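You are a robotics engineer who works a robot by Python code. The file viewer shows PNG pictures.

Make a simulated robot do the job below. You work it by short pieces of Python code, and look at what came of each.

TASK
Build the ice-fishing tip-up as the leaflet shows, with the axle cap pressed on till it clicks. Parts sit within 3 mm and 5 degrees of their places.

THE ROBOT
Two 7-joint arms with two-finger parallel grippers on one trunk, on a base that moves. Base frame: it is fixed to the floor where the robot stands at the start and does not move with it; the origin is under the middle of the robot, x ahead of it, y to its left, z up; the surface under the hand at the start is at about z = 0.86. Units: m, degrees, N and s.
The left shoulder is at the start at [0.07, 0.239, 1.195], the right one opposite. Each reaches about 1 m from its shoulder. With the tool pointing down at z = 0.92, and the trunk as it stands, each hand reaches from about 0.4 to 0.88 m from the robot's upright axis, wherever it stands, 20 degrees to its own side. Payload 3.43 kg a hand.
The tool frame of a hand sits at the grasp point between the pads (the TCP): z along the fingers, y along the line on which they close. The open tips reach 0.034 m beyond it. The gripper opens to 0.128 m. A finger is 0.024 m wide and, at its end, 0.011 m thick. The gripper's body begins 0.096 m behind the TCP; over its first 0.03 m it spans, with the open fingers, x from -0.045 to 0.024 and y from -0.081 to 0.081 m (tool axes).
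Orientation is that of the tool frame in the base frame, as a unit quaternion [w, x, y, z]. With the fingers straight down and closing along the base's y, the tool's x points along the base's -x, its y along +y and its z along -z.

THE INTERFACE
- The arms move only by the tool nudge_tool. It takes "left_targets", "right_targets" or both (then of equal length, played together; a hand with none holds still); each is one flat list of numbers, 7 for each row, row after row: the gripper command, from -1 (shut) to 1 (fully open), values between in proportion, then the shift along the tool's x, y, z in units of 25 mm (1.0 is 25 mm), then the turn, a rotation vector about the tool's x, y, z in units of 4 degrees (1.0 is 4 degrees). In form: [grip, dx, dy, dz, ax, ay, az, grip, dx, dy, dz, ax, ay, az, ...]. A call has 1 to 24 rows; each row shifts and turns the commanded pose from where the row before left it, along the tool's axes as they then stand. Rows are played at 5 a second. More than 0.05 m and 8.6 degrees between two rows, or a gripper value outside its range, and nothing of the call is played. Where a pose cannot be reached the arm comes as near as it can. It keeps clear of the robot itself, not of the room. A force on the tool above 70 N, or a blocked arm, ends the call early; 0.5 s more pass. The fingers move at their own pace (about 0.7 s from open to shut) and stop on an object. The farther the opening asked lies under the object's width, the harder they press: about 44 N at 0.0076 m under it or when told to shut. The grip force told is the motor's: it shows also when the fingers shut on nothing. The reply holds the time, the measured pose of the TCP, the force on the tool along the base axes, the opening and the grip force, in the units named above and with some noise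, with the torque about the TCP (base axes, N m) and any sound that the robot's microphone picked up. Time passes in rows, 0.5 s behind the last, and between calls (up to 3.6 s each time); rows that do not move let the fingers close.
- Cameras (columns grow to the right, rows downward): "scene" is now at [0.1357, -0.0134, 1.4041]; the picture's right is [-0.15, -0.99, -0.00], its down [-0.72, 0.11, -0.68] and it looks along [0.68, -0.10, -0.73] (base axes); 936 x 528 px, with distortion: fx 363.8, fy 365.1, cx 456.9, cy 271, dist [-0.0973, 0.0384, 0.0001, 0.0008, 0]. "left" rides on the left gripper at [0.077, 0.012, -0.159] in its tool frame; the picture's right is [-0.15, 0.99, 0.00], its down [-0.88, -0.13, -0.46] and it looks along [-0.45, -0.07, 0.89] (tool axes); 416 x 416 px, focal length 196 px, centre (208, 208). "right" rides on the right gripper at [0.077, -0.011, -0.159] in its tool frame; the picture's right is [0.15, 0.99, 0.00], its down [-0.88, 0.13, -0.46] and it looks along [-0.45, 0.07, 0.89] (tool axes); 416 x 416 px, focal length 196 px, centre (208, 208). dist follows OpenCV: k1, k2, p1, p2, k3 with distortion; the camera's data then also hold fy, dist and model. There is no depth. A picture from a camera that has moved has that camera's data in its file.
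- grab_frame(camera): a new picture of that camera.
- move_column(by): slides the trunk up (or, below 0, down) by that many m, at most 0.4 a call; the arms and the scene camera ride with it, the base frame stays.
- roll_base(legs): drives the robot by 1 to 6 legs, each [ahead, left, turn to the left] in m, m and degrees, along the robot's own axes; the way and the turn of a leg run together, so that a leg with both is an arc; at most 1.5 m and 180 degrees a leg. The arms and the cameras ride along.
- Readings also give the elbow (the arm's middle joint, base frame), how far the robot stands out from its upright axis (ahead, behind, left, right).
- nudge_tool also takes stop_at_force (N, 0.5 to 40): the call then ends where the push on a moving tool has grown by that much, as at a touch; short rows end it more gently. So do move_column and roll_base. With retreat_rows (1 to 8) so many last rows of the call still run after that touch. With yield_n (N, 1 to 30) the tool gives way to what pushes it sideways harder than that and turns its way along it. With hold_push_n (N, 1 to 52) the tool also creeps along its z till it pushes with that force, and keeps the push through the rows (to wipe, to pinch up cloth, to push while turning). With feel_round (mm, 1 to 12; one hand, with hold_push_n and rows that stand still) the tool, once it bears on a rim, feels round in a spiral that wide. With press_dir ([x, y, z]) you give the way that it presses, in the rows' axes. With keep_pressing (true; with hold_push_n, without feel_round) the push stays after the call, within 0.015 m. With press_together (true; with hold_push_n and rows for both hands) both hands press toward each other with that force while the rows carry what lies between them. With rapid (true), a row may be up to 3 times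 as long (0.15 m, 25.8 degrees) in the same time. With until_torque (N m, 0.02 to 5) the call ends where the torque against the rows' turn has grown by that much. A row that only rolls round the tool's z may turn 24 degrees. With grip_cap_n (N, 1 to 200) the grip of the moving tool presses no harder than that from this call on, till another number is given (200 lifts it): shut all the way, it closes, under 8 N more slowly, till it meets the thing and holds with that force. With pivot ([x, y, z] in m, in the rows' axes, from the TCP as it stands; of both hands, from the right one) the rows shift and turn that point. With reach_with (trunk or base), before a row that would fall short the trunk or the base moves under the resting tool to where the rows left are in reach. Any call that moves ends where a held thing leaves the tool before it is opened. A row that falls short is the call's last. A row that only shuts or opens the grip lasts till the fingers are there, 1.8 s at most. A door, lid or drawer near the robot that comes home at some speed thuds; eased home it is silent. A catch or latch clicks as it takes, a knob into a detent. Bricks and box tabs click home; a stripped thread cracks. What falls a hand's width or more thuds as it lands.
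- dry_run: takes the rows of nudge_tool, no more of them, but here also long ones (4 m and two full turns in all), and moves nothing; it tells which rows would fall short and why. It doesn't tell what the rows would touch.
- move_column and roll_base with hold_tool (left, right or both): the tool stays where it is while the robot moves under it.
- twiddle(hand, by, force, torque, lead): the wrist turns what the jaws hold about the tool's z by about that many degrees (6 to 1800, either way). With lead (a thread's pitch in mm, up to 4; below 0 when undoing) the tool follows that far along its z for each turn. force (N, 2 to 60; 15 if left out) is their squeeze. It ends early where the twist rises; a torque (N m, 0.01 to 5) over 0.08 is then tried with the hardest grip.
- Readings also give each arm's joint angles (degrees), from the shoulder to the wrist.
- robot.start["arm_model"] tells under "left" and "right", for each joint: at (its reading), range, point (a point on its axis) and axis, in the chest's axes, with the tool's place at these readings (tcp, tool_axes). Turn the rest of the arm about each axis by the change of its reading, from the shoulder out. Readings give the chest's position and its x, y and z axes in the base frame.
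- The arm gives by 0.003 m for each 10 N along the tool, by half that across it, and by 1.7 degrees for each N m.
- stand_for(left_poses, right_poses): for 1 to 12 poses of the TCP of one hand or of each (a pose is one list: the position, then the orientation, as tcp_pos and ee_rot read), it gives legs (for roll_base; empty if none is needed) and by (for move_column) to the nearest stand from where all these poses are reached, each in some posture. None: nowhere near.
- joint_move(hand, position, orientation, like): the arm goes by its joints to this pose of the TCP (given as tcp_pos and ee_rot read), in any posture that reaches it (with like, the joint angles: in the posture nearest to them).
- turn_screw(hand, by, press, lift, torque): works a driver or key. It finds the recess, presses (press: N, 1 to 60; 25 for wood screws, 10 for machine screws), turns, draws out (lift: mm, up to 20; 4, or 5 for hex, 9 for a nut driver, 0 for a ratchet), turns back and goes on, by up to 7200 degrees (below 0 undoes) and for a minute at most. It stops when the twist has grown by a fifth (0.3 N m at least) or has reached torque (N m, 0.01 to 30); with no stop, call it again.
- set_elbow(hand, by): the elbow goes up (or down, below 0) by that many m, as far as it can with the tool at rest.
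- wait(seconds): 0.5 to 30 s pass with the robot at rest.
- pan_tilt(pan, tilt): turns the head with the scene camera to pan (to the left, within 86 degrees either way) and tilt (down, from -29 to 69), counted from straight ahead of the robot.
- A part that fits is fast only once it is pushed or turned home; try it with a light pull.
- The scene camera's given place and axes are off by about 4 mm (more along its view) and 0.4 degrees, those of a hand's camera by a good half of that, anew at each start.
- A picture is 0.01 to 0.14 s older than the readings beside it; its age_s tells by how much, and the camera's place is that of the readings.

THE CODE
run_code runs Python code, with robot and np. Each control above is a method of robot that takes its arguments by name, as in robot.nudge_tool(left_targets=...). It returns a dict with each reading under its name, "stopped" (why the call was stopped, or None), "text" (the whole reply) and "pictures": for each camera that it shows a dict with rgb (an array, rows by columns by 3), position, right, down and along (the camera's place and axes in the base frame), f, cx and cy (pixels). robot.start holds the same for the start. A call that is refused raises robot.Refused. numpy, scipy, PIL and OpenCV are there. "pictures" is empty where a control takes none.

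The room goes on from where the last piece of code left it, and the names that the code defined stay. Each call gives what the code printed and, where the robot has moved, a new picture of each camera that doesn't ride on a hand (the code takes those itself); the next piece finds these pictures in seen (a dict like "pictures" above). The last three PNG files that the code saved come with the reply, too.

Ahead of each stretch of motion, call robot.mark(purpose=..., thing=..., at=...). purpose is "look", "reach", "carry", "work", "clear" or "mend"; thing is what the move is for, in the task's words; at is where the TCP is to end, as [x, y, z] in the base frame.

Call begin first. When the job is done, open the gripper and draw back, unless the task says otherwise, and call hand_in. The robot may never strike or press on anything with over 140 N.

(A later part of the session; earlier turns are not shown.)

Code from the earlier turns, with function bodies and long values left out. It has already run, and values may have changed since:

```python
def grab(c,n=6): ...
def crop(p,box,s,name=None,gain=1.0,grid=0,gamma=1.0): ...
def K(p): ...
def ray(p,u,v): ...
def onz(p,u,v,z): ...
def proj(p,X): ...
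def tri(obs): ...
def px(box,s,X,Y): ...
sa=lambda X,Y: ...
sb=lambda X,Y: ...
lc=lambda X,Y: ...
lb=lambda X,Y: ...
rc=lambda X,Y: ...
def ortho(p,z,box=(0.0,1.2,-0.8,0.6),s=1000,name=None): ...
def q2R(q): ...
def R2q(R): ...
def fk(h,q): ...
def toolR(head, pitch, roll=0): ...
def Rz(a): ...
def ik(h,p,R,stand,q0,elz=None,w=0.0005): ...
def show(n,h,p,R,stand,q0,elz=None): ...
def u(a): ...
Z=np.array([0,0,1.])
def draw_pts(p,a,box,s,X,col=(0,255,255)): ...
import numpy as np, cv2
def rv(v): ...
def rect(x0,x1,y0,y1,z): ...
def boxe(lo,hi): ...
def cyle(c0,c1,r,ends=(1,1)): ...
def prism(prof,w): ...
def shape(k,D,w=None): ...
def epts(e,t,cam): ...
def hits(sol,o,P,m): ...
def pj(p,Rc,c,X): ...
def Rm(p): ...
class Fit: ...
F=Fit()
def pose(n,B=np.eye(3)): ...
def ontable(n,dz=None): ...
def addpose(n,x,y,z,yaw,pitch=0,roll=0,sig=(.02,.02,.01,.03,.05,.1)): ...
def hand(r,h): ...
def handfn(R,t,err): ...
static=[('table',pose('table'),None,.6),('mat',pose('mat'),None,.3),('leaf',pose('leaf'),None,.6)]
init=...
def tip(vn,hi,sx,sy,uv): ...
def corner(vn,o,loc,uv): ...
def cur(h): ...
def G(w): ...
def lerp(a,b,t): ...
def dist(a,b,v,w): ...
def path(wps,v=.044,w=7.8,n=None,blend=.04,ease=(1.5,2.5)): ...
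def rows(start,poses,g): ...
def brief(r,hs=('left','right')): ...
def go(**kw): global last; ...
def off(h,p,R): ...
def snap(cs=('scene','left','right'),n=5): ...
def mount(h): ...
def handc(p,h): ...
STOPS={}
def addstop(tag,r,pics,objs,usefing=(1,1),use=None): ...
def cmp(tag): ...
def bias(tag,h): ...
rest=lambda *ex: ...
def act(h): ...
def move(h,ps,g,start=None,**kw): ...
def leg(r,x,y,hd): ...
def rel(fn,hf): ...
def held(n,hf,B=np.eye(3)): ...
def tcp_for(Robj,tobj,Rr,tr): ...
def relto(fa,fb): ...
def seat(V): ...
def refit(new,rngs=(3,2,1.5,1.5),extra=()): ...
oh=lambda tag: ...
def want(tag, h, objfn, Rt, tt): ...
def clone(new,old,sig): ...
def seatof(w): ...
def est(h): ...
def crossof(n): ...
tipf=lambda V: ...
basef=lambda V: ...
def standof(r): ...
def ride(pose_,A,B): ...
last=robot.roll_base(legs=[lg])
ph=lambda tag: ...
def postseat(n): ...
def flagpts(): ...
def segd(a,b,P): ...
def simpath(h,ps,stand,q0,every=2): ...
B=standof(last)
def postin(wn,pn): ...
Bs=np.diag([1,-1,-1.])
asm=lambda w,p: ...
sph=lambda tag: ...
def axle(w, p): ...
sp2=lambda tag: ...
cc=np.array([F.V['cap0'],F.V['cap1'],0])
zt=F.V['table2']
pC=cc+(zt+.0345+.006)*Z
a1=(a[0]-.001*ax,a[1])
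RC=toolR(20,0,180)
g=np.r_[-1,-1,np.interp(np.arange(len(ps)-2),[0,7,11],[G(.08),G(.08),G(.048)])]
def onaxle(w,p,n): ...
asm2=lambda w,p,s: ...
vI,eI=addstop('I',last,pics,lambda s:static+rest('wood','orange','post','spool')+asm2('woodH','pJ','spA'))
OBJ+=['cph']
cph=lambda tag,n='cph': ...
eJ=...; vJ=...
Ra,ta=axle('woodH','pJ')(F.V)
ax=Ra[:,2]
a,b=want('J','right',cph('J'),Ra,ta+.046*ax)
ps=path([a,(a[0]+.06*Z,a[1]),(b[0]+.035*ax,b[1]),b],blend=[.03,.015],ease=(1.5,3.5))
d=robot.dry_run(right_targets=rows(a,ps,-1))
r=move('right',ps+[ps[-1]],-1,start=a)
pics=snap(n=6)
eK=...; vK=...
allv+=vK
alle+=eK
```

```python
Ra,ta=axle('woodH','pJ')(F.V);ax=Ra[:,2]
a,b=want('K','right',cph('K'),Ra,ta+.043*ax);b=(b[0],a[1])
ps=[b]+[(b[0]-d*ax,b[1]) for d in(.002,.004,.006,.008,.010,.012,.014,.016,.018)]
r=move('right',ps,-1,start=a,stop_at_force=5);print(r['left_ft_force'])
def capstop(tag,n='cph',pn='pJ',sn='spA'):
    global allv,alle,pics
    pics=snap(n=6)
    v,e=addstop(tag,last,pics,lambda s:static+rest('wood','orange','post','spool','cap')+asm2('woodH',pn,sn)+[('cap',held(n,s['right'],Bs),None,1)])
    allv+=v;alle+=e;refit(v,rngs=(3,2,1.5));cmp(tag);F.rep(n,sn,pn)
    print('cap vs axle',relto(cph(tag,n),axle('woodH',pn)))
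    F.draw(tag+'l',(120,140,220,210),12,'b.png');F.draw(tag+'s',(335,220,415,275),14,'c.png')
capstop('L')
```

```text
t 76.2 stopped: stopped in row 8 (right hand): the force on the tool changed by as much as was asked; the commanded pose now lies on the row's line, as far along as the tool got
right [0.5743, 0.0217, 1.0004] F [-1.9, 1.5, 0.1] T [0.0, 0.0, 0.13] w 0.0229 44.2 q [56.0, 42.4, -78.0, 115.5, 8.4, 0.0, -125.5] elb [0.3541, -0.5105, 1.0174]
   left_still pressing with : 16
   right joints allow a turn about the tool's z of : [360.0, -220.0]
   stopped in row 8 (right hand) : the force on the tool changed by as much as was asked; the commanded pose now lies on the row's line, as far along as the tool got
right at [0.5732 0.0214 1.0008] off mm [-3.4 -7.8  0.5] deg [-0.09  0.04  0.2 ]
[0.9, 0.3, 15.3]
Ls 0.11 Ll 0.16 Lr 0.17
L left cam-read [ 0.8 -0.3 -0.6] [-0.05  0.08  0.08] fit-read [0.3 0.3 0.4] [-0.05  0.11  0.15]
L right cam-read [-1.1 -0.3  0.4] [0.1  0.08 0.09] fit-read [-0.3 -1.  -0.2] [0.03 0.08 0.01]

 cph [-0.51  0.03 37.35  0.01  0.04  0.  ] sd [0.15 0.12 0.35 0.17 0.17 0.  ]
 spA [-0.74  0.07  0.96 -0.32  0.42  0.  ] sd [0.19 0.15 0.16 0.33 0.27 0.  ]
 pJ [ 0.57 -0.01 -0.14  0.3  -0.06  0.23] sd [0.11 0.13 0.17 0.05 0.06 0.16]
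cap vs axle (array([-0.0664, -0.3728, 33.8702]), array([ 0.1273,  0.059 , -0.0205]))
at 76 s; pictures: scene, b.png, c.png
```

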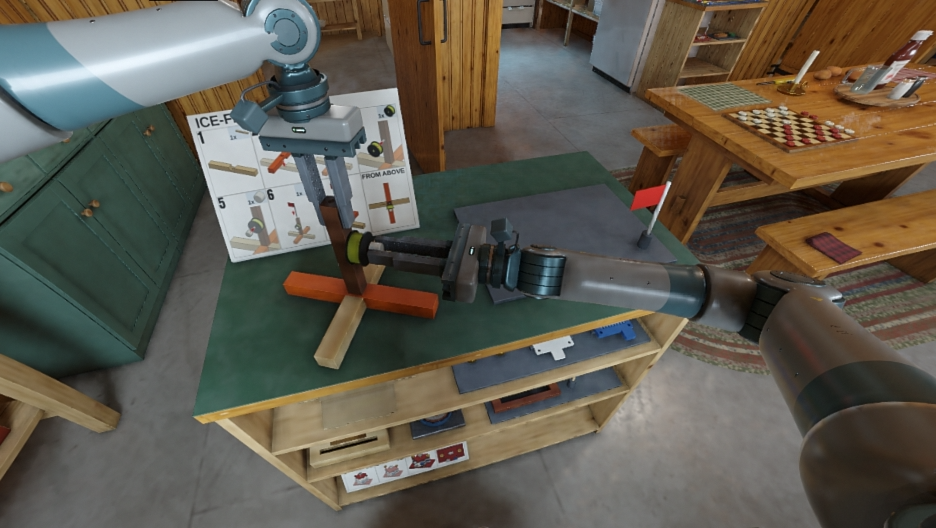

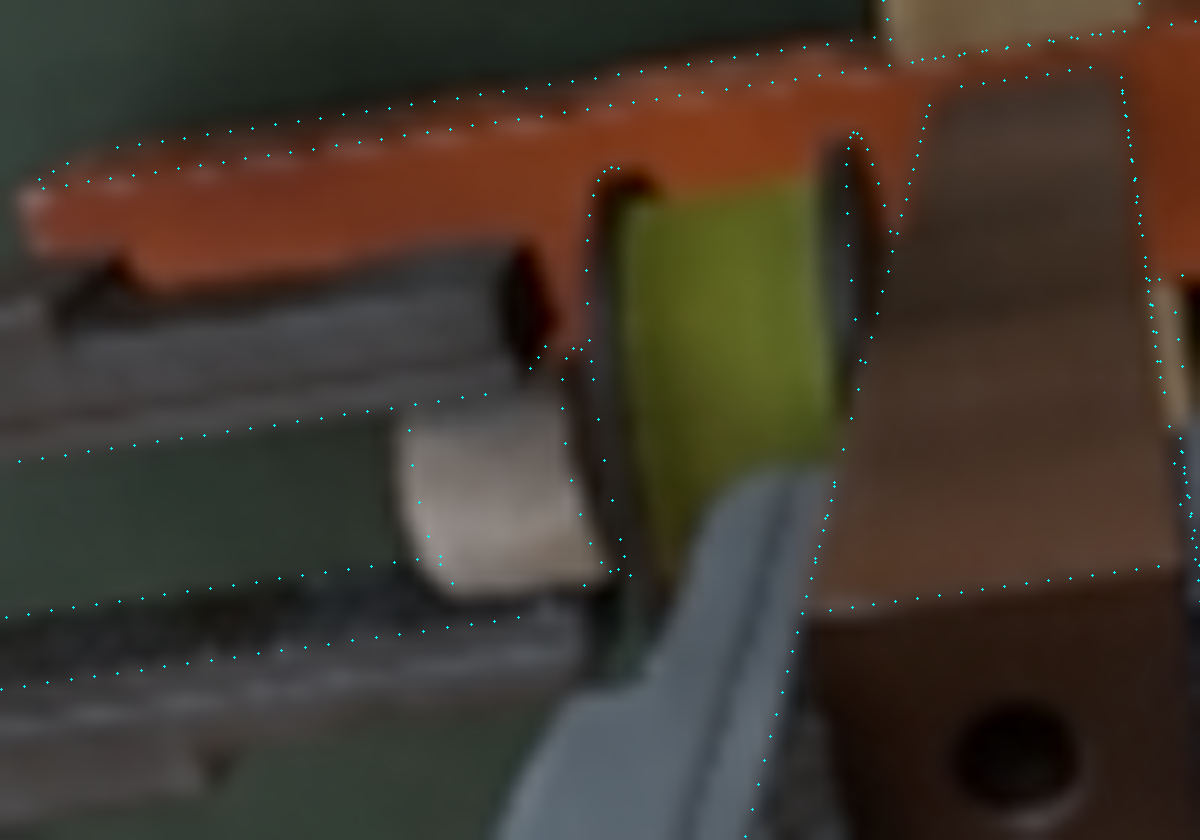

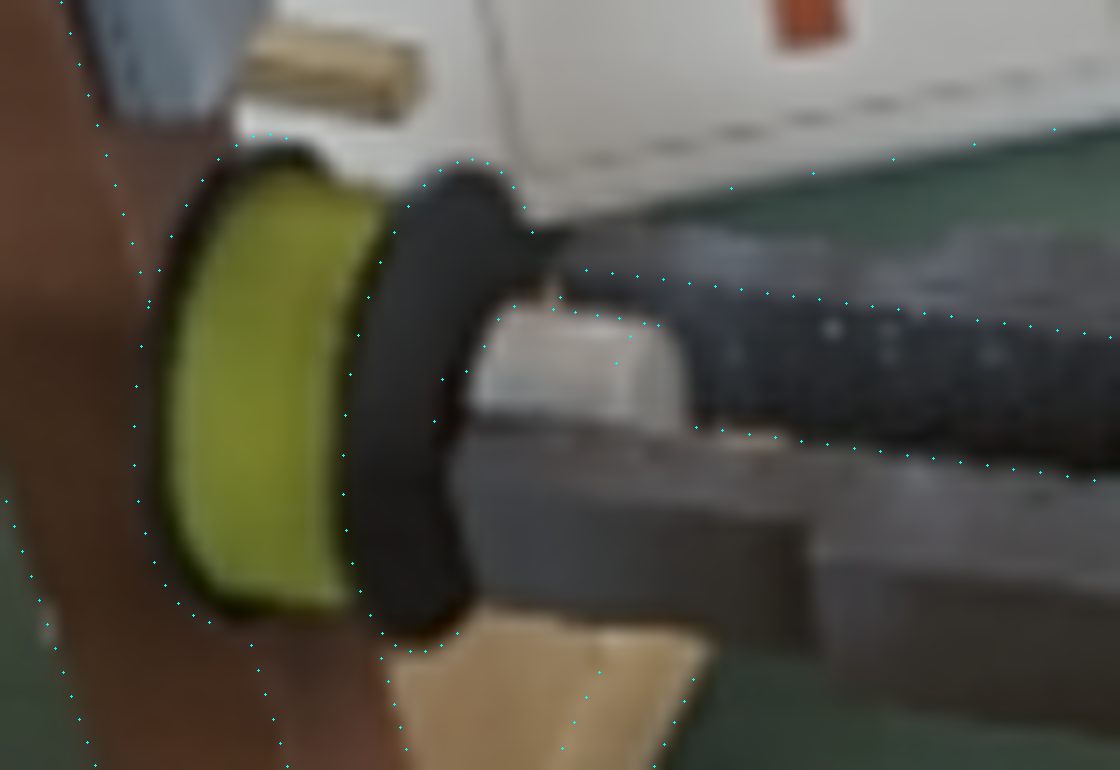

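```python
a=est('right')
robot.mark(purpose='work',thing='axle cap (press till it clicks)',at=list(a[0]-.006*ax))
r=go(right_targets=[-1,0,0,0,0,0,0]*7,hold_push_n=20);print(r['text'])
F.add('pK',F.vec('pJ'),[.0005,.0003,.0003,.005,.02,.005]);F.add('cp2',F.vec('cph'),[.0005,.0002,.001,.003,.02,0]);F.add('spB',F.vec('spA'),[.0003,.0003,.002,.01,.01,0]);OBJ+=['pK','cp2','spB']
capstop('M','cp2','pK','spB')
```

```text
t 78.0 stopped: None
right [0.5749, 0.0277, 0.9995] F [-11.0, -15.6, 2.8] T [-0.05, -0.01, 0.2] w 0.0229 43.8 q [56.4, 41.3, -78.4, 114.6, 8.1, -0.1, -125.2] elb [0.3591, -0.5017, 1.0177]
   left_mean force : [4.28, 4.43, 15.75]
   left_still pressing with : 16
   right_mean force : [-9.11, -10.15, 1.38]
   right joints allow a turn about the tool's z of : [360.0, -220.0]
   heard : snap
t: 78.0
left_tcp_pos: [0.6024, 0.1017, 1.0833]
left_ee_rot: [0.001, 0.166, 0.986, 0.0]
left_ft_force: [5.6, 7.7, 16.6]
left_mean force: [4.28, 4.43, 15.75]
left_still pressing with: 16
left_torque: [-0.1, 0.17, 0.25]
left_width: 0.0281
left_grip_force: 43.9
left_joint angles: [101.2, 27.6, -88.1, 96.5, 100.7, -95.7, 50.2]
left_elbow: [0.4508, 0.403, 1.2798]
right_tcp_pos: [0.5749, 0.0277, 0.9995]
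right_ee_rot: [-0.411, 0.577, 0.409, 0.575]
right_ft_force: [-11.0, -15.6, 2.8]
right_mean force: [-9.11, -10.15, 1.38]
right_torque: [-0.05, -0.01, 0.2]
right_width: 0.0229
right_grip_force: 43.8
right_joint angles: [56.4, 41.3, -78.4, 114.6, 8.1, -0.1, -125.2]
right_elbow: [0.3591, -0.5017, 1.0177]
right joints allow a turn about the tool's z of: [360.0, -220.0]
trunk travel left (down, up): [-0.681, 0.259]
robot x, y, heading: [-0.0012, -0.0074, 0.2]
stands out: [0.656, 0.299, 0.475, 0.575]
chest position: [-0.0011, -0.0089, 1.2008]
chest axes: [[1.0, 0.0064, -0.0019], [-0.0064, 1.0, 0.0017], [0.0019, -0.0017, 1.0]]
head pan, tilt: [-8.6, 46.7]
heard: snap
Ms 0.13 Ml 0.18 Mr 0.15
M left cam-read [ 1.1 -0.2  0. ] [0.09 0.06 0.05] fit-read [ 0.7 -0.6 -0.7] [-0.02  0.05  0.05]
M right cam-read [ 0.9 -0.5  1.6] [ 0.11 -0.02  0.04] fit-read [ 1.1 -1.1  0.7] [ 0.05  0.02 -0.02]

 cp2 [-0.29  0.01 36.77  0.02  0.24  0.  ] sd [0.25 0.16 0.53 0.17 0.84 0.  ]
 spB [-0.79 -0.03  0.97 -0.16  0.44  0.  ] sd [0.23 0.21 0.3  0.45 0.38 0.  ]
 pK [ 0.8  -0.06 -0.15  0.28  0.09  0.17] sd [0.25 0.22 0.23 0.09 0.12 0.25]
cap vs axle (array([ 0.0013, -0.0995, 28.9048]), array([ 0.3866, -0.3407,  0.0151]))
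at 78 s; pictures: scene, b.png, c.png
```

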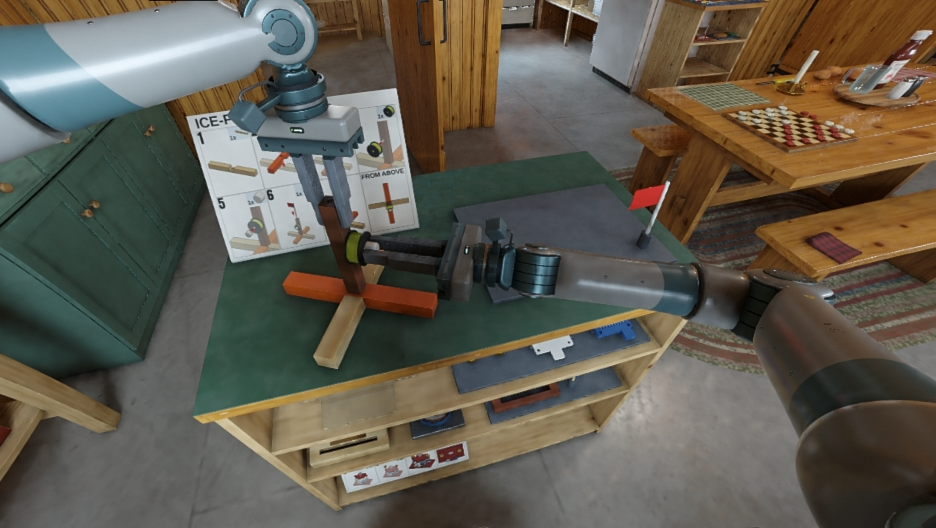

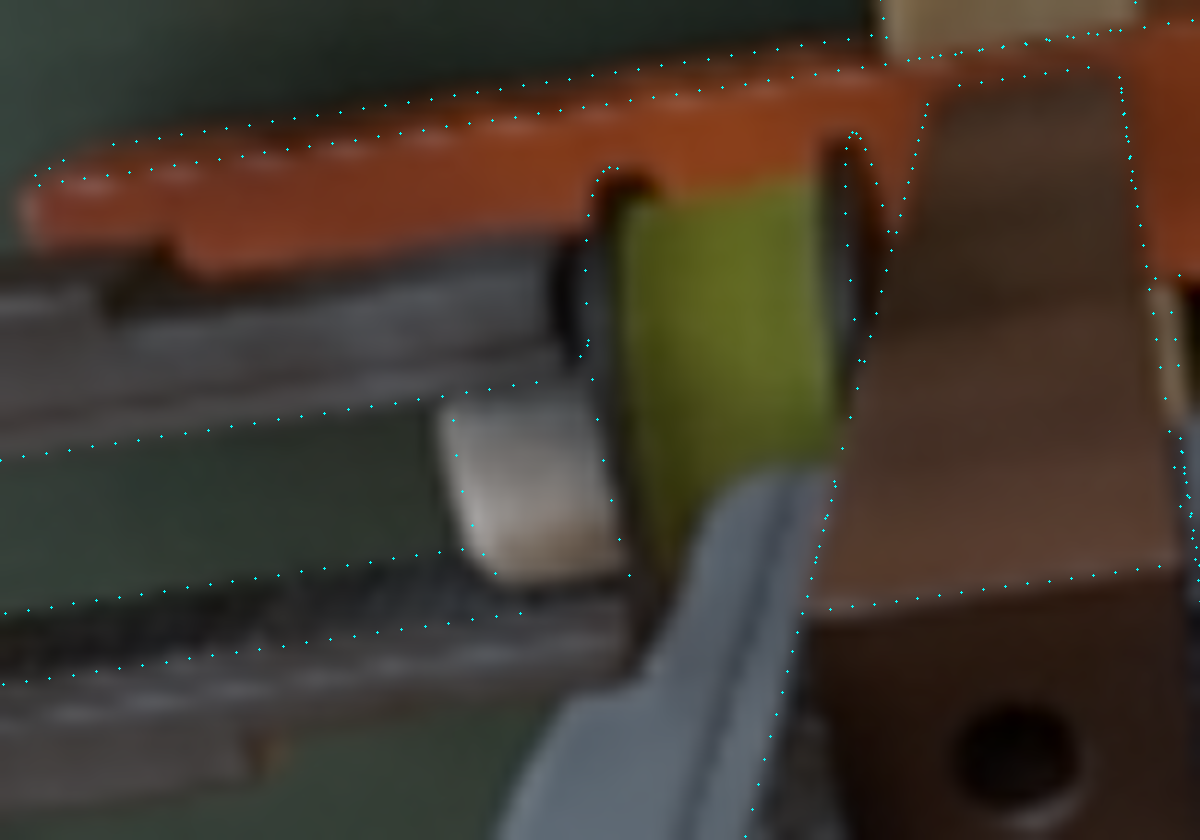

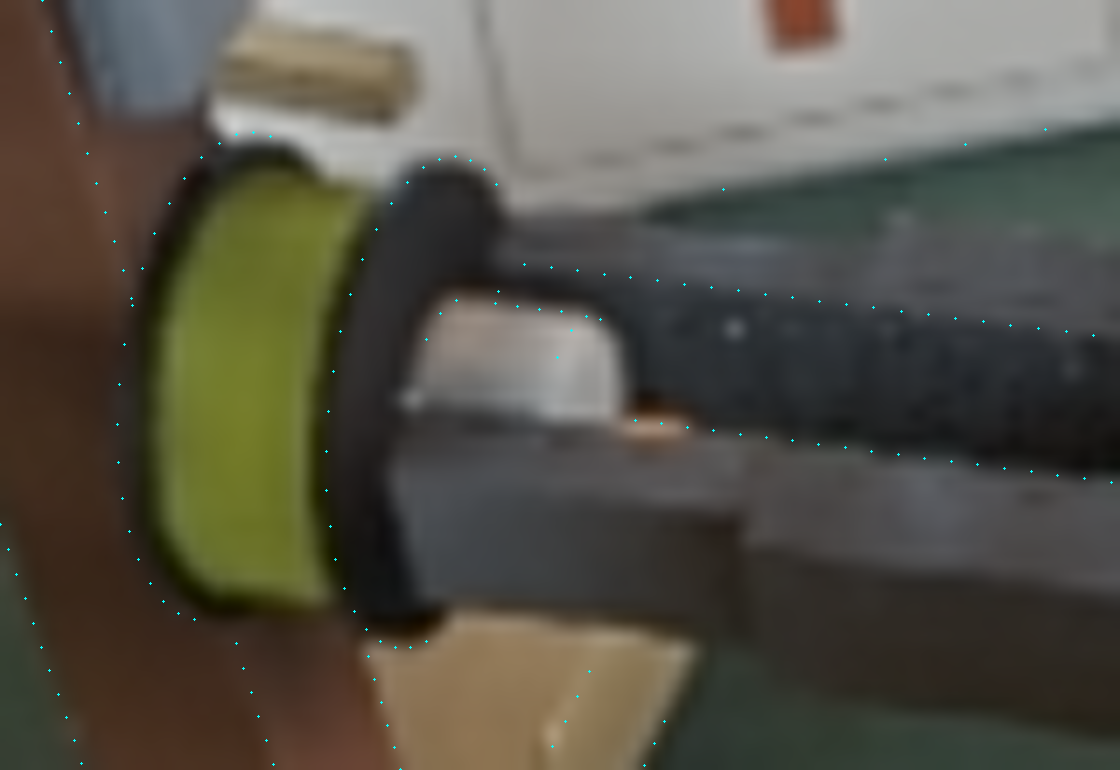

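```python
r=go(right_targets=[-1,0,0,-.002/.025,0,0,0]+[-1,0,0,0,0,0,0]*2)
f=np.array(r['right_mean force'])@ax;print('axial',f)
d=min(max((f+3.5)*.00037,0),.007);print(d)
if d>.0003:
    r=go(right_targets=[-1,0,0,-d/.025,0,0,0]+[-1,0,0,0,0,0,0]*2)
    print('axial',np.array(r['right_mean force'])@ax)
F.add('pL2',F.vec('pJ'),[.0005,.0003,.0003,.005,.02,.005]);OBJ+=['pL2']
capstop('N','cp2','pL2','spB')
```

```text
t 78.7 stopped: None
right [0.5748, 0.0278, 0.9995] F [-9.5, -11.6, 1.5] T [-0.03, 0.01, 0.16] w 0.0229 44.3 q [56.4, 41.4, -78.3, 114.7, 8.0, -0.2, -125.1] elb [0.3591, -0.5017, 1.0177]
   left_mean force : [5.81, 4.77, 16.68]
   left_still pressing with : 16
   right_mean force : [-9.76, -11.32, 1.99]
   right joints allow a turn about the tool's z of : [360.0, -210.0]
axial 13.914762612942118
0.006443462166788584
t 79.5 stopped: None
right [0.5745, 0.0275, 0.9994] F [-3.8, 0.2, 0.9] T [-0.03, -0.03, 0.13] w 0.0229 44.2 q [56.1, 41.6, -78.1, 114.8, 7.8, -0.1, -125.1] elb [0.3593, -0.5052, 1.0161]
   left_mean force : [3.44, 0.53, 17.31]
   left_still pressing with : 16
   right_mean force : [-5.13, -0.51, 0.63]
   right joints allow a turn about the tool's z of : [360.0, -210.0]
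axial 2.1823775389231845
Ns 0.12 Nl 0.16 Nr 0.15
N left cam-read [ 1.6  0.1 -1. ] [0.14 0.12 0.06] fit-read [ 0.8 -0.6 -0.8] [0.05 0.08 0.04]
N right cam-read [ 1.  -0.5  1.5] [ 0.03 -0.06 -0.11] fit-read [ 1.2 -1.   0.6] [-0.03 -0.03 -0.17]

 cp2 [-0.14 -0.02 36.42  0.02  0.32  0.  ] sd [0.19 0.13 0.41 0.17 0.72 0.  ]
 spB [-0.8  -0.07  0.94 -0.11  0.47  0.  ] sd [0.2  0.17 0.22 0.39 0.32 0.  ]
 pL2 [ 0.87 -0.01 -0.15  0.21 -0.09  0.15] sd [0.25 0.22 0.22 0.1  0.12 0.24]
cap vs axle (array([ 0.0744, -0.0954, 29.2161]), array([ 0.3527, -0.2912,  0.0032]))
at 80 s; pictures: scene, b.png, c.png
```

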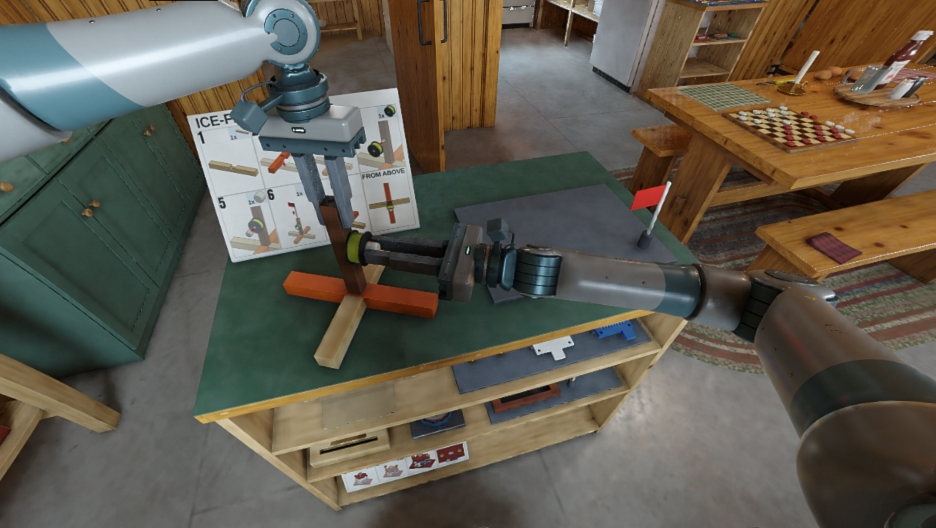

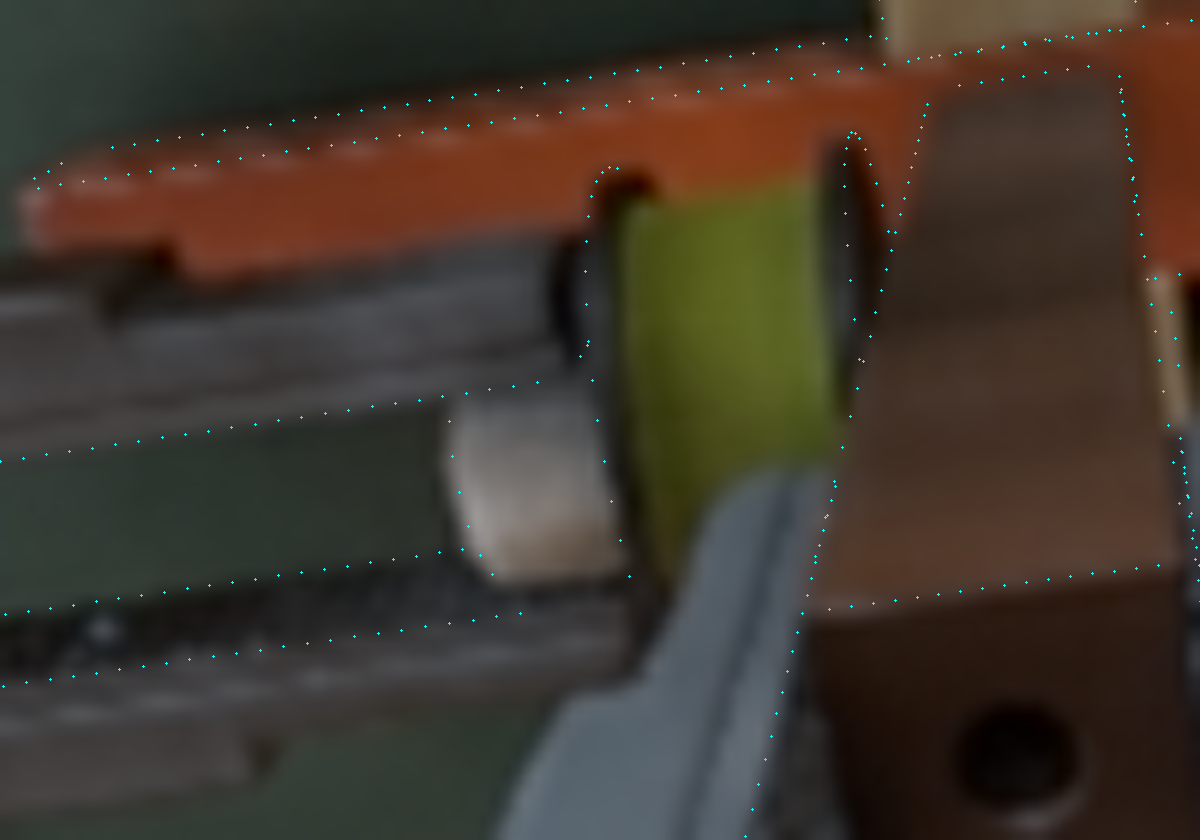

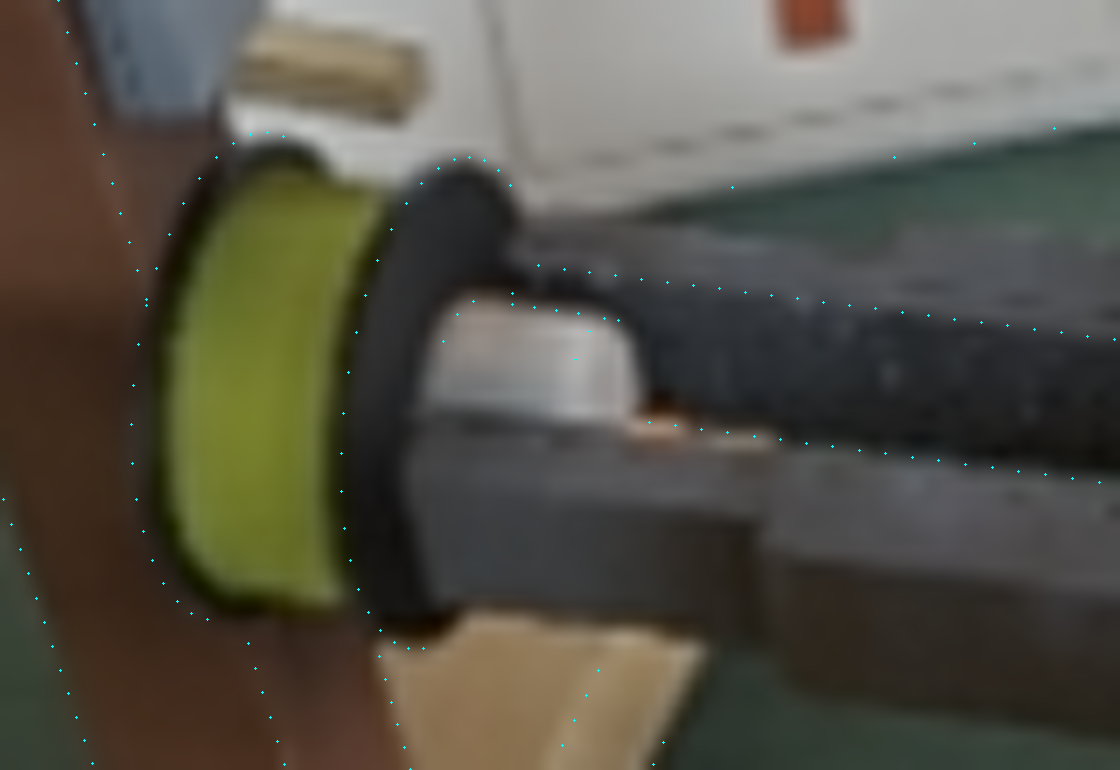

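```python
r=go(right_targets=[-1,0,0,-.0025/.025,0,0,0]+[-1,0,0,0,0,0,0]*2)
print('axial',np.array(r['right_mean force'])@ax,np.array(r['right_ft_force'])@ax)
F.add('pM',F.vec('pL2'),[.0005,.0003,.0003,.005,.02,.005]);OBJ+=['pM']
capstop('O','cp2','pM','spB')
F.rep('flag','holder','fR','fW','fH','fZ','hH','hR')
F.draw('Os',(620,170,690,260),12,'a.png')
```

```text
t 80.2 stopped: None
right [0.5754, 0.026, 0.9997] F [-1.0, 5.1, 0.4] T [0.05, -0.02, 0.08] w 0.0229 44.5 q [55.9, 41.7, -77.9, 115.0, 7.7, -0.2, -125.1] elb [0.3542, -0.5065, 1.0144]
   left_mean force : [1.62, -1.85, 15.46]
   left_still pressing with : 16
   right_mean force : [-1.53, 5.12, 0.42]
   right joints allow a turn about the tool's z of : [360.0, -210.0]
axial -4.322871420350346 -4.479815086664117
Os 0.12 Ol 0.17 Or 0.16
O left cam-read [ 3.  -1.5  1.4] [ 0.01  0.06 -0.09] fit-read [ 1.3 -0.2  1.4] [0.02 0.07 0.02]
O right cam-read [ 0.5  0.6 -0.2] [-0.03  0.08  0.17] fit-read [0.3 0.2 0.1] [0.02 0.07 0.08]

 cp2 [-0.07 -0.03 36.3   0.03  0.43  0.  ] sd [0.16 0.12 0.36 0.17 0.64 0.  ]
 spB [-0.82 -0.07  0.98 -0.15  0.52  0.  ] sd [0.19 0.15 0.19 0.35 0.28 0.  ]
 pM [ 0.93 -0.07 -0.14  0.24 -0.26  0.04] sd [0.23 0.22 0.21 0.1  0.11 0.24]
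cap vs axle (array([ 0.1152, -0.0587, 29.3518]), array([ 0.3747, -0.2492,  0.0291]))

 flag [ 653.15 -501.49 1032.66    0.5     2.86   97.02] sd [0.42 0.43 0.44 0.23 0.24 0.28]
 holder [ 654.07 -508.79  866.      0.      0.      0.  ] sd [0.37 0.39 0.   0.   0.   0.  ]fR 3.66(0.04); fW 70.81(0.37); fH 35.97(5.00); fZ 3.29(0.29); hH 35.77(0.41); hR 11.77(0.13);
at 80 s; pictures: scene, b.png, c.png, a.png
```

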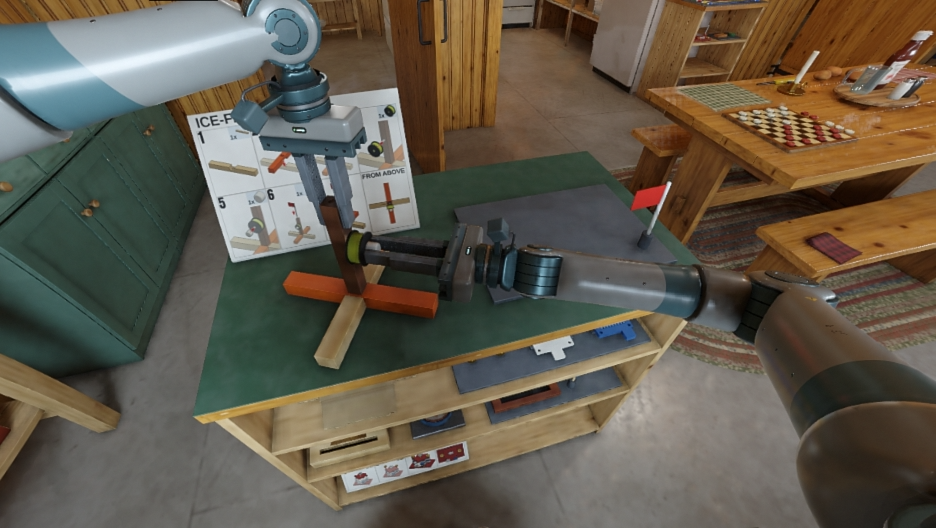

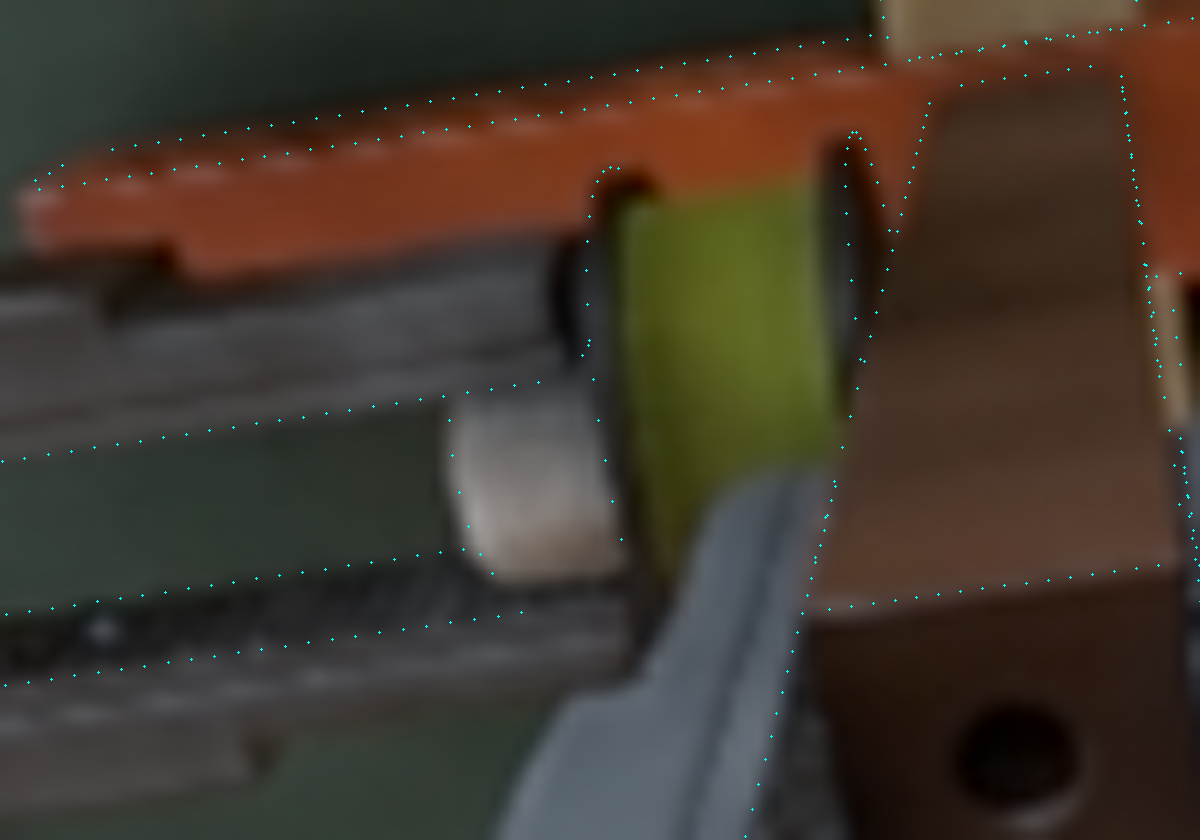

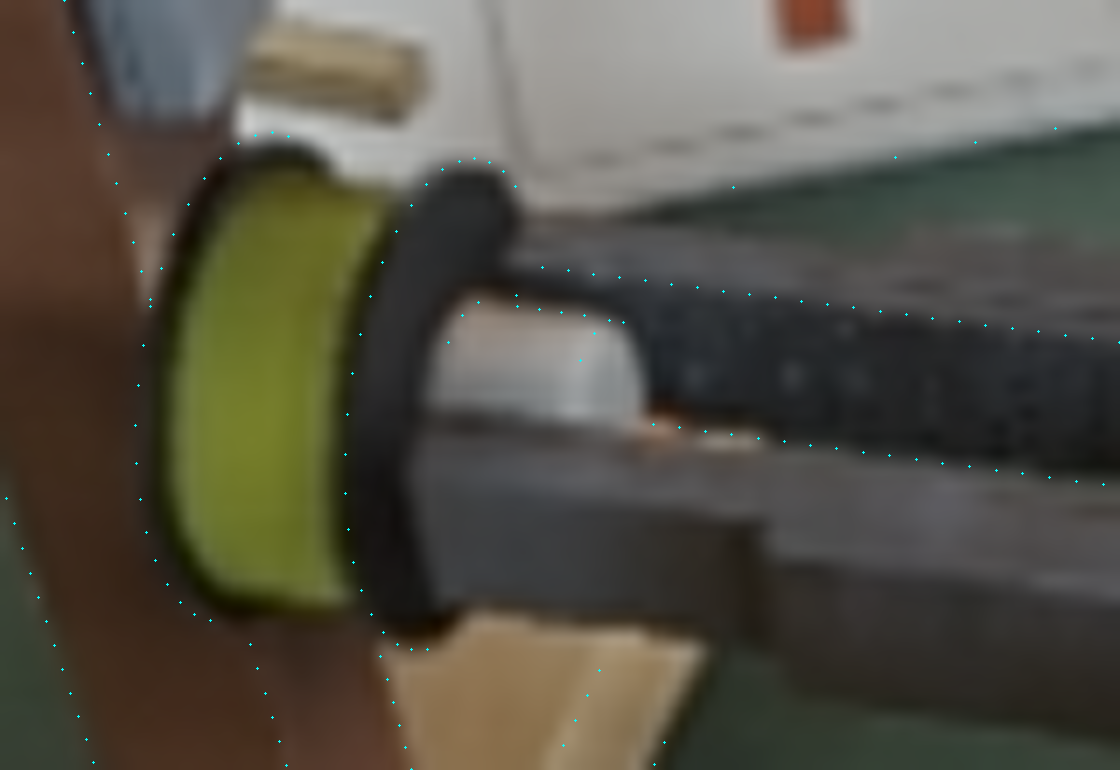

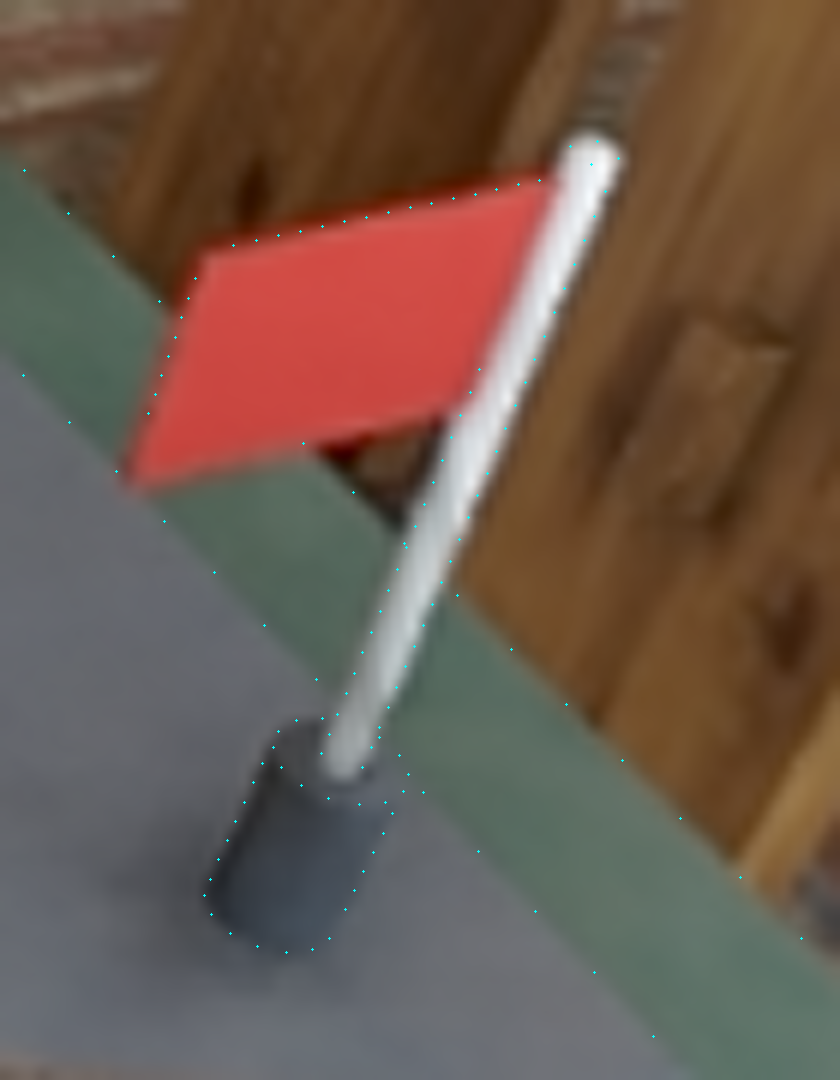

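```python
F.add('fH',.045,.003);F.add('fL',.162,.005)
fv=[v for v in allv if any(o[0]=='flag' for o in F.views[v]['objs'])]
refit(fv,rngs=(2,1.5));F.rep('flag','holder','fR','fW','fH','fZ','hH','hR')
hc=np.array([F.V['holder0'],F.V['holder1'],0]);fy=np.degrees(F.V['flag5'])
Rs,ts=postin('woodH','pM')(F.V);ptop=ts+Rs[:,2]*F.V['pL'];HH=np.degrees(F.V['woodH5'])+90
a=est('right')
for hp in(7,22):
    RF=toolR(hp,90,180);pF=hc-.018*u(hp)+.955*Z
    ps=path([a,(a[0]+.075*ax,a[1]),(pF-.085*u(hp)+.01*Z,RF),(pF,RF)],blend=[.04,.045],ease=(1.5,3.5),v=.046);print(hp,len(ps))
    q=simpath('right',ps,B,last['right_joint angles'],3)
    print(robot.dry_run(right_targets=rows(a,ps,0))['text'])
    h2=hp+HH+90-fy;R2=toolR(h2,90,180);p2=ptop-.018*u(h2)+.095*Z
    ps=path([(pF,RF),(pF+.07*Z,RF),(p2+.03*Z-.03*u(h2),R2),(p2,R2)],blend=[.02,.03])
    q=simpath('right',ps,B,q,4)
```

```text
0s 0.08 0l 0.15 0r 0.13 1s 0.07 1l 0.13 1r 0.13 2s 0.09 2l 0.10 2r 0.15 3s 0.09 3l 0.11 3r 0.13 4s 0.09 4l 0.11 4r 0.11 5s 0.10 5l 0.11 5r 0.16 6s 0.09 6l 0.11 6r 0.16 7s 0.09 7l 0.11 7r 0.15 8s 0.09 8l 0.11 8r 0.17 9s 0.09 9l 0.11 9r 0.13 As 0.10 Al 0.11 Ar 0.11 Bs 0.10 Bl 0.13 Br 0.24 Cs 0.10 Cl 0.13 Cr 0.21 Ds 0.10 Dl 0.16 Dr 0.08 Es 0.10 El 0.17 Er 0.10 Fs 0.11 Fl 0.16 Fr 0.16 Gs 0.11 Gl 0.15 Gr 0.16 Hs 0.10 Hl 0.15 Hr 0.16 Is 0.11 Il 0.15 Ir 0.13 Js 0.12 Jl 0.14 Jr 0.12 Ks 0.11 Kl 0.16 Kr 0.19 Ls 0.11 Ll 0.15 Lr 0.17 Ms 0.12 Ml 0.17 Mr 0.15 Ns 0.12 Nl 0.17 Nr 0.15 Os 0.12 Ol 0.17 Or 0.16

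 flag [ 653.16 -501.33 1032.66    0.48    2.95   97.04] sd [0.42 0.43 0.43 0.22 0.23 0.27]
 holder [ 654.09 -508.78  866.      0.      0.      0.  ] sd [0.38 0.39 0.   0.   0.   0.  ]fR 3.72(0.04); fW 70.67(0.35); fH 45.00(3.00); fZ 3.24(0.28); hH 35.75(0.41); hR 11.77(0.13); 
7 16
0 [  56   44  -78  117    8    0 -125] err 0.000 0.0 elb [ 0.35 -0.52  1.01] wr [ 0.49 -0.21  1.  ] tcp [0.57 0.01 1.  ] flag d 0.230 0.268
3 [  39   60  -61  125    8    2 -127] err 0.000 0.0 elb [ 0.24 -0.6   1.02] wr [ 0.43 -0.33  0.99] tcp [ 0.55 -0.12  0.99] flag d 0.235 0.234
6 [   2   64  -23  128    6   -1 -128] err 0.000 0.0 elb [ 0.11 -0.63  1.  ] wr [ 0.38 -0.42  0.98] tcp [ 0.55 -0.26  0.98] flag d 0.268 0.192
9 [ -23   59    7  125    5   -3 -128] err 0.000 0.0 elb [ 0.02 -0.62  0.98] wr [ 0.34 -0.49  0.97] tcp [ 0.55 -0.39  0.97] flag d 0.313 0.101
12 [ -23   54   15  116    4   -8 -129] err 0.000 0.0 elb [ 0.01 -0.6   0.95] wr [ 0.34 -0.55  0.96] tcp [ 0.58 -0.52  0.96] flag d 0.311 0.076
15 [  -9   54    4  109    4   -9 -129] err 0.000 0.0 elb [ 0.07 -0.59  0.94] wr [ 0.4  -0.54  0.95] tcp [ 0.64 -0.51  0.96] flag d 0.253 0.018
every row is in reach
0 [  -9   56    4  111    4  -10 -129] err 0.000 0.0 elb [ 0.07 -0.6   0.95] wr [ 0.4  -0.54  0.97] tcp [ 0.64 -0.51  0.97] flag d 0.254 0.024
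4 [   1   66   -5  124   13  -17 -126] err 0.000 0.0 elb [ 0.11 -0.64  1.02] wr [ 0.4  -0.48  1.06] tcp [ 0.63 -0.39  1.06] flag d 0.246 0.053
8 [  33   64  -34  131   28  -22 -136] err 0.000 0.0 elb [ 0.21 -0.62  1.04] wr [ 0.43 -0.38  1.12] tcp [ 0.61 -0.23  1.12] flag d 0.242 0.198
12 [  58   49  -53  129   45  -26 -146] err 0.000 0.0 elb [ 0.34 -0.55  1.05] wr [ 0.47 -0.26  1.17] tcp [ 0.6  -0.07  1.17] flag d 0.252 0.283
16 [  70   33  -64  119   54  -23 -154] err 0.000 0.0 elb [ 0.43 -0.45  1.08] wr [ 0.51 -0.14  1.19] tcp [0.59 0.08 1.19] flag d 0.211 0.352
17 [  69   32  -64  118   53  -23 -154] err 0.000 0.0 elb [ 0.43 -0.45  1.07] wr [ 0.52 -0.14  1.18] tcp [0.6  0.08 1.18] flag d 0.209 0.354
22 17
0 [  56   44  -78  117    8    0 -125] err 0.000 0.0 elb [ 0.35 -0.52  1.01] wr [ 0.49 -0.21  1.  ] tcp [0.57 0.01 1.  ] flag d 0.230 0.268
3 [  44   60  -67  123    9    6 -127] err 0.000 0.0 elb [ 0.25 -0.6   1.03] wr [ 0.45 -0.33  0.99] tcp [ 0.55 -0.12  0.99] flag d 0.222 0.222
6 [  16   70  -39  122   16   10 -134] err 0.000 0.0 elb [ 0.15 -0.64  1.04] wr [ 0.41 -0.43  0.99] tcp [ 0.55 -0.25  0.99] flag d 0.239 0.186
9 [ -17   73   -6  117   25   16 -141] err 0.000 0.0 elb [ 0.07 -0.65  1.06] wr [ 0.37 -0.52  0.98] tcp [ 0.56 -0.38  0.98] flag d 0.283 0.104
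12 [ -35   71   15  108   27   20 -140] err 0.000 0.0 elb [ 0.02 -0.65  1.07] wr [ 0.35 -0.61  0.97] tcp [ 0.56 -0.51  0.97] flag d 0.326 0.096
15 [  -8   69   -7   99   24   15 -138] err 0.000 0.0 elb [ 0.09 -0.64  1.03] wr [ 0.41 -0.61  0.96] tcp [ 0.63 -0.52  0.96] flag d 0.260 0.025
16 [  -6   69   -9   99   24   15 -138] err 0.000 0.0 elb [ 0.09 -0.64  1.03] wr [ 0.42 -0.6   0.95] tcp [ 0.64 -0.52  0.96] flag d 0.254 0.019
every row is in reach
0 [  -7   70   -8  100   25   14 -138] err 0.000 0.0 elb [ 0.09 -0.65  1.04] wr [ 0.42 -0.6   0.97] tcp [ 0.64 -0.52  0.97] flag d 0.255 0.025
4 [  13   79  -24  113   23    9 -128] err 0.000 0.0 elb [ 0.13 -0.66  1.1 ] wr [ 0.44 -0.53  1.06] tcp [ 0.63 -0.4   1.06] flag d 0.222 0.049
8 [  65   73  -72  120    5    7 -105] err 0.000 0.0 elb [ 0.22 -0.64  1.13] wr [ 0.48 -0.42  1.12] tcp [ 0.62 -0.23  1.12] flag d 0.190 0.165
12 [ 87  55 -90 117   3   9 -96] err 0.000 0.0 elb [ 0.35 -0.58  1.18] wr [ 0.53 -0.29  1.17] tcp [ 0.61 -0.07  1.17] flag d 0.222 0.228
16 [ 90  36 -91 107   4  14 -94] err 0.000 0.0 elb [ 0.44 -0.47  1.2 ] wr [ 0.58 -0.16  1.19] tcp [0.6  0.08 1.19] flag d 0.236 0.322
17 [ 89  35 -91 106   4  14 -94] err 0.000 0.0 elb [ 0.44 -0.46  1.19] wr [ 0.58 -0.15  1.18] tcp [0.6  0.08 1.18] flag d 0.232 0.324
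at 80 s; pictures: scene
```

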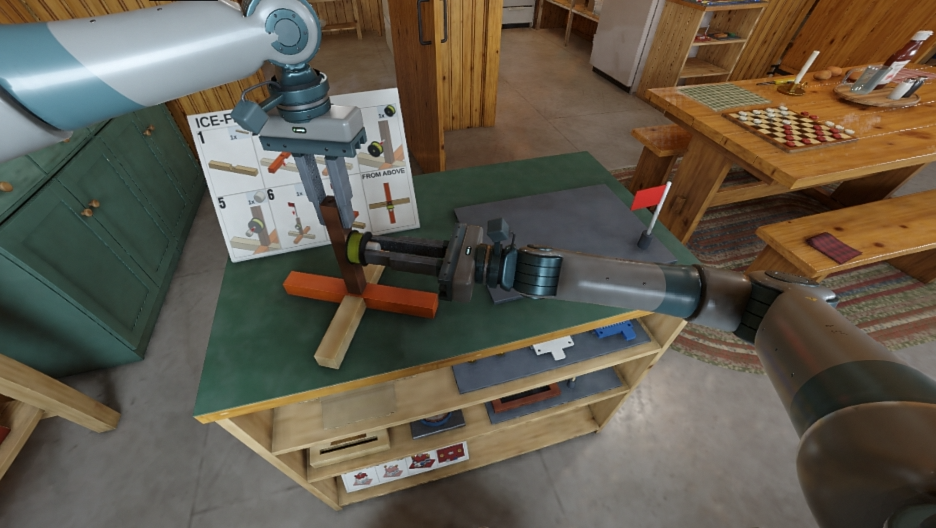

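```python
hp=9;RF=toolR(hp,90,180);pF=hc-.018*u(hp)+.955*Z
a=est('right');st=(a[0]+.0015*ax,a[1])
psR=[st]*2+path([st,(a[0]+.075*ax,a[1]),(pF-.09*u(hp)+.01*Z,RF),(pF,RF)],blend=[.04,.045],ease=(1.5,3.5),v=.037);n=len(psR);print(n)
al=est('left');stl=(al[0]-.004*Z,al[1]);pW2=np.r_[(ptop+.175*u(HH))[:2],1.16]
psL=[stl]*3+[al]*3+path([al,(np.r_[al[0][:2],1.16],al[1]),(pW2,al[1])],blend=.02,n=12,ease=(2,3));psL+=[psL[-1]]*(n-len(psL))
gl=np.r_[[-1]*3,[G(.06)]*(n-3)]
rl=rows(stl,psL,gl);rr=rows(st,psR,G(.05))
d=robot.dry_run(left_targets=rl,right_targets=rr);print(d['text']);assert 'every row' in d['text']
robot.mark(purpose='reach',thing='flag',at=list(pF))
r=go(left_targets=rl,right_targets=rr);off('left',pW2,al[1]);off('right',pF,RF)
pics=snap(n=6)
clone('woodI','woodH',(.005,.005,0,0,0,.03));F.add('pN',F.vec('pM'),[.0005,.0005,.0005,.02,.02,.02]);F.add('cpA',[0,0,.029,0,0,0],[.0002,.0002,.002,.005,.005,0]);OBJ+=['woodI','pN','cpA']
asm3=lambda w,p:asm2(w,p,'spB')+[('cap',onaxle(w,p,'cpA'),None,1)]
vP,eP=addstop('P',last,pics,lambda s:static+[init['flag'],init['holder']]+asm3('woodI','pN'))
allv+=vP;alle+=eP;refit(vP,rngs=(4,3,2,1.5));cmp('P');F.rep('woodI','pN','cpA','spB','flag','holder','fR','fH','hH')
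print('holder in right',rel(init['holder'][1],STOPS['P']['right'])[1],'flag',rel(init['flag'][1],STOPS['P']['right']))
F.draw('Pr',(110,40,320,270),5,'a.png');F.draw('Pl',(0,60,220,270),5,'b.png');F.draw('Ps',(600,160,720,290),9,'c.png');
```

```text
22
every row is in reach
t 86.2 stopped: None
left [0.6613, 0.2656, 1.1558] F [-0.5, 0.5, 0.8] T [-0.05, -0.02, 0.05] w 0.0597 0.0 q [108.1, 38.3, -89.8, 82.4, 102.5, -102.9, 25.5] elb [0.4041, 0.4783, 1.3159]
right [0.6353, -0.5135, 0.9572] F [1.3, 0.5, 1.0] T [-0.01, 0.01, 0.0] w 0.0498 0.0 q [-9.5, 55.1, 3.6, 107.9, 3.9, -5.5, -129.2] elb [0.0637, -0.5969, 0.9557]
   left joints allow a turn about the tool's z of : [190.0, -150.0]
   right joints allow a turn about the tool's z of : [360.0, -130.0]
left off mm [ 0.3  0.3 -4.2] deg [-0.1   0.1  -0.32]
right off mm [-1.  -1.9  2.2] deg [-0.07 -0.17 -0.32]
Ps 0.10 Pl 0.15 Pr 0.12
P left cam-read [0.8 0.2 2.1] [-0.09  0.04  0.16] fit-read [0.5 0.3 0.8] [-0.09  0.11  0.08]
P right cam-read [-1.1 -0.2  0.5] [0.09 0.04 0.04] fit-read [-1.7  0.1  0.5] [0.11 0.09 0.05]

 woodI [602.   101.   860.     0.     0.   -19.46] sd [0.26 0.26 0.   0.   0.   0.06]
 pN [ 0.49 -0.14  0.42  0.06 -0.13 -0.56] sd [0.25 0.26 0.25 0.12 0.1  0.32]
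 cpA [ 0.01 -0.03 28.81  0.01  0.01  0.  ] sd [0.19 0.19 0.34 0.28 0.28 0.  ]
 spB [-0.84 -0.09  0.93 -0.1   0.53  0.  ] sd [0.18 0.14 0.17 0.33 0.27 0.  ]
 flag [ 653.18 -501.24 1032.77    0.4     3.09   96.93] sd [0.35 0.35 0.36 0.13 0.11 0.17]
 holder [ 654.11 -508.8   866.      0.      0.      0.  ] sd [0.36 0.36 0.   0.   0.   0.  ]fR 3.78(0.04); fH 45.33(0.21); hH 35.81(0.38); 
holder in right [-0.0888 -0.0014  0.0208] flag (array([[-0.0544,  0.0084,  0.9985],
       [-0.998 , -0.0318, -0.0541],
       [ 0.0313, -0.9995,  0.0101]]), array([ 0.0751, -0.0091,  0.0213]))
at 86 s; pictures: scene, a.png, b.png, c.png
```

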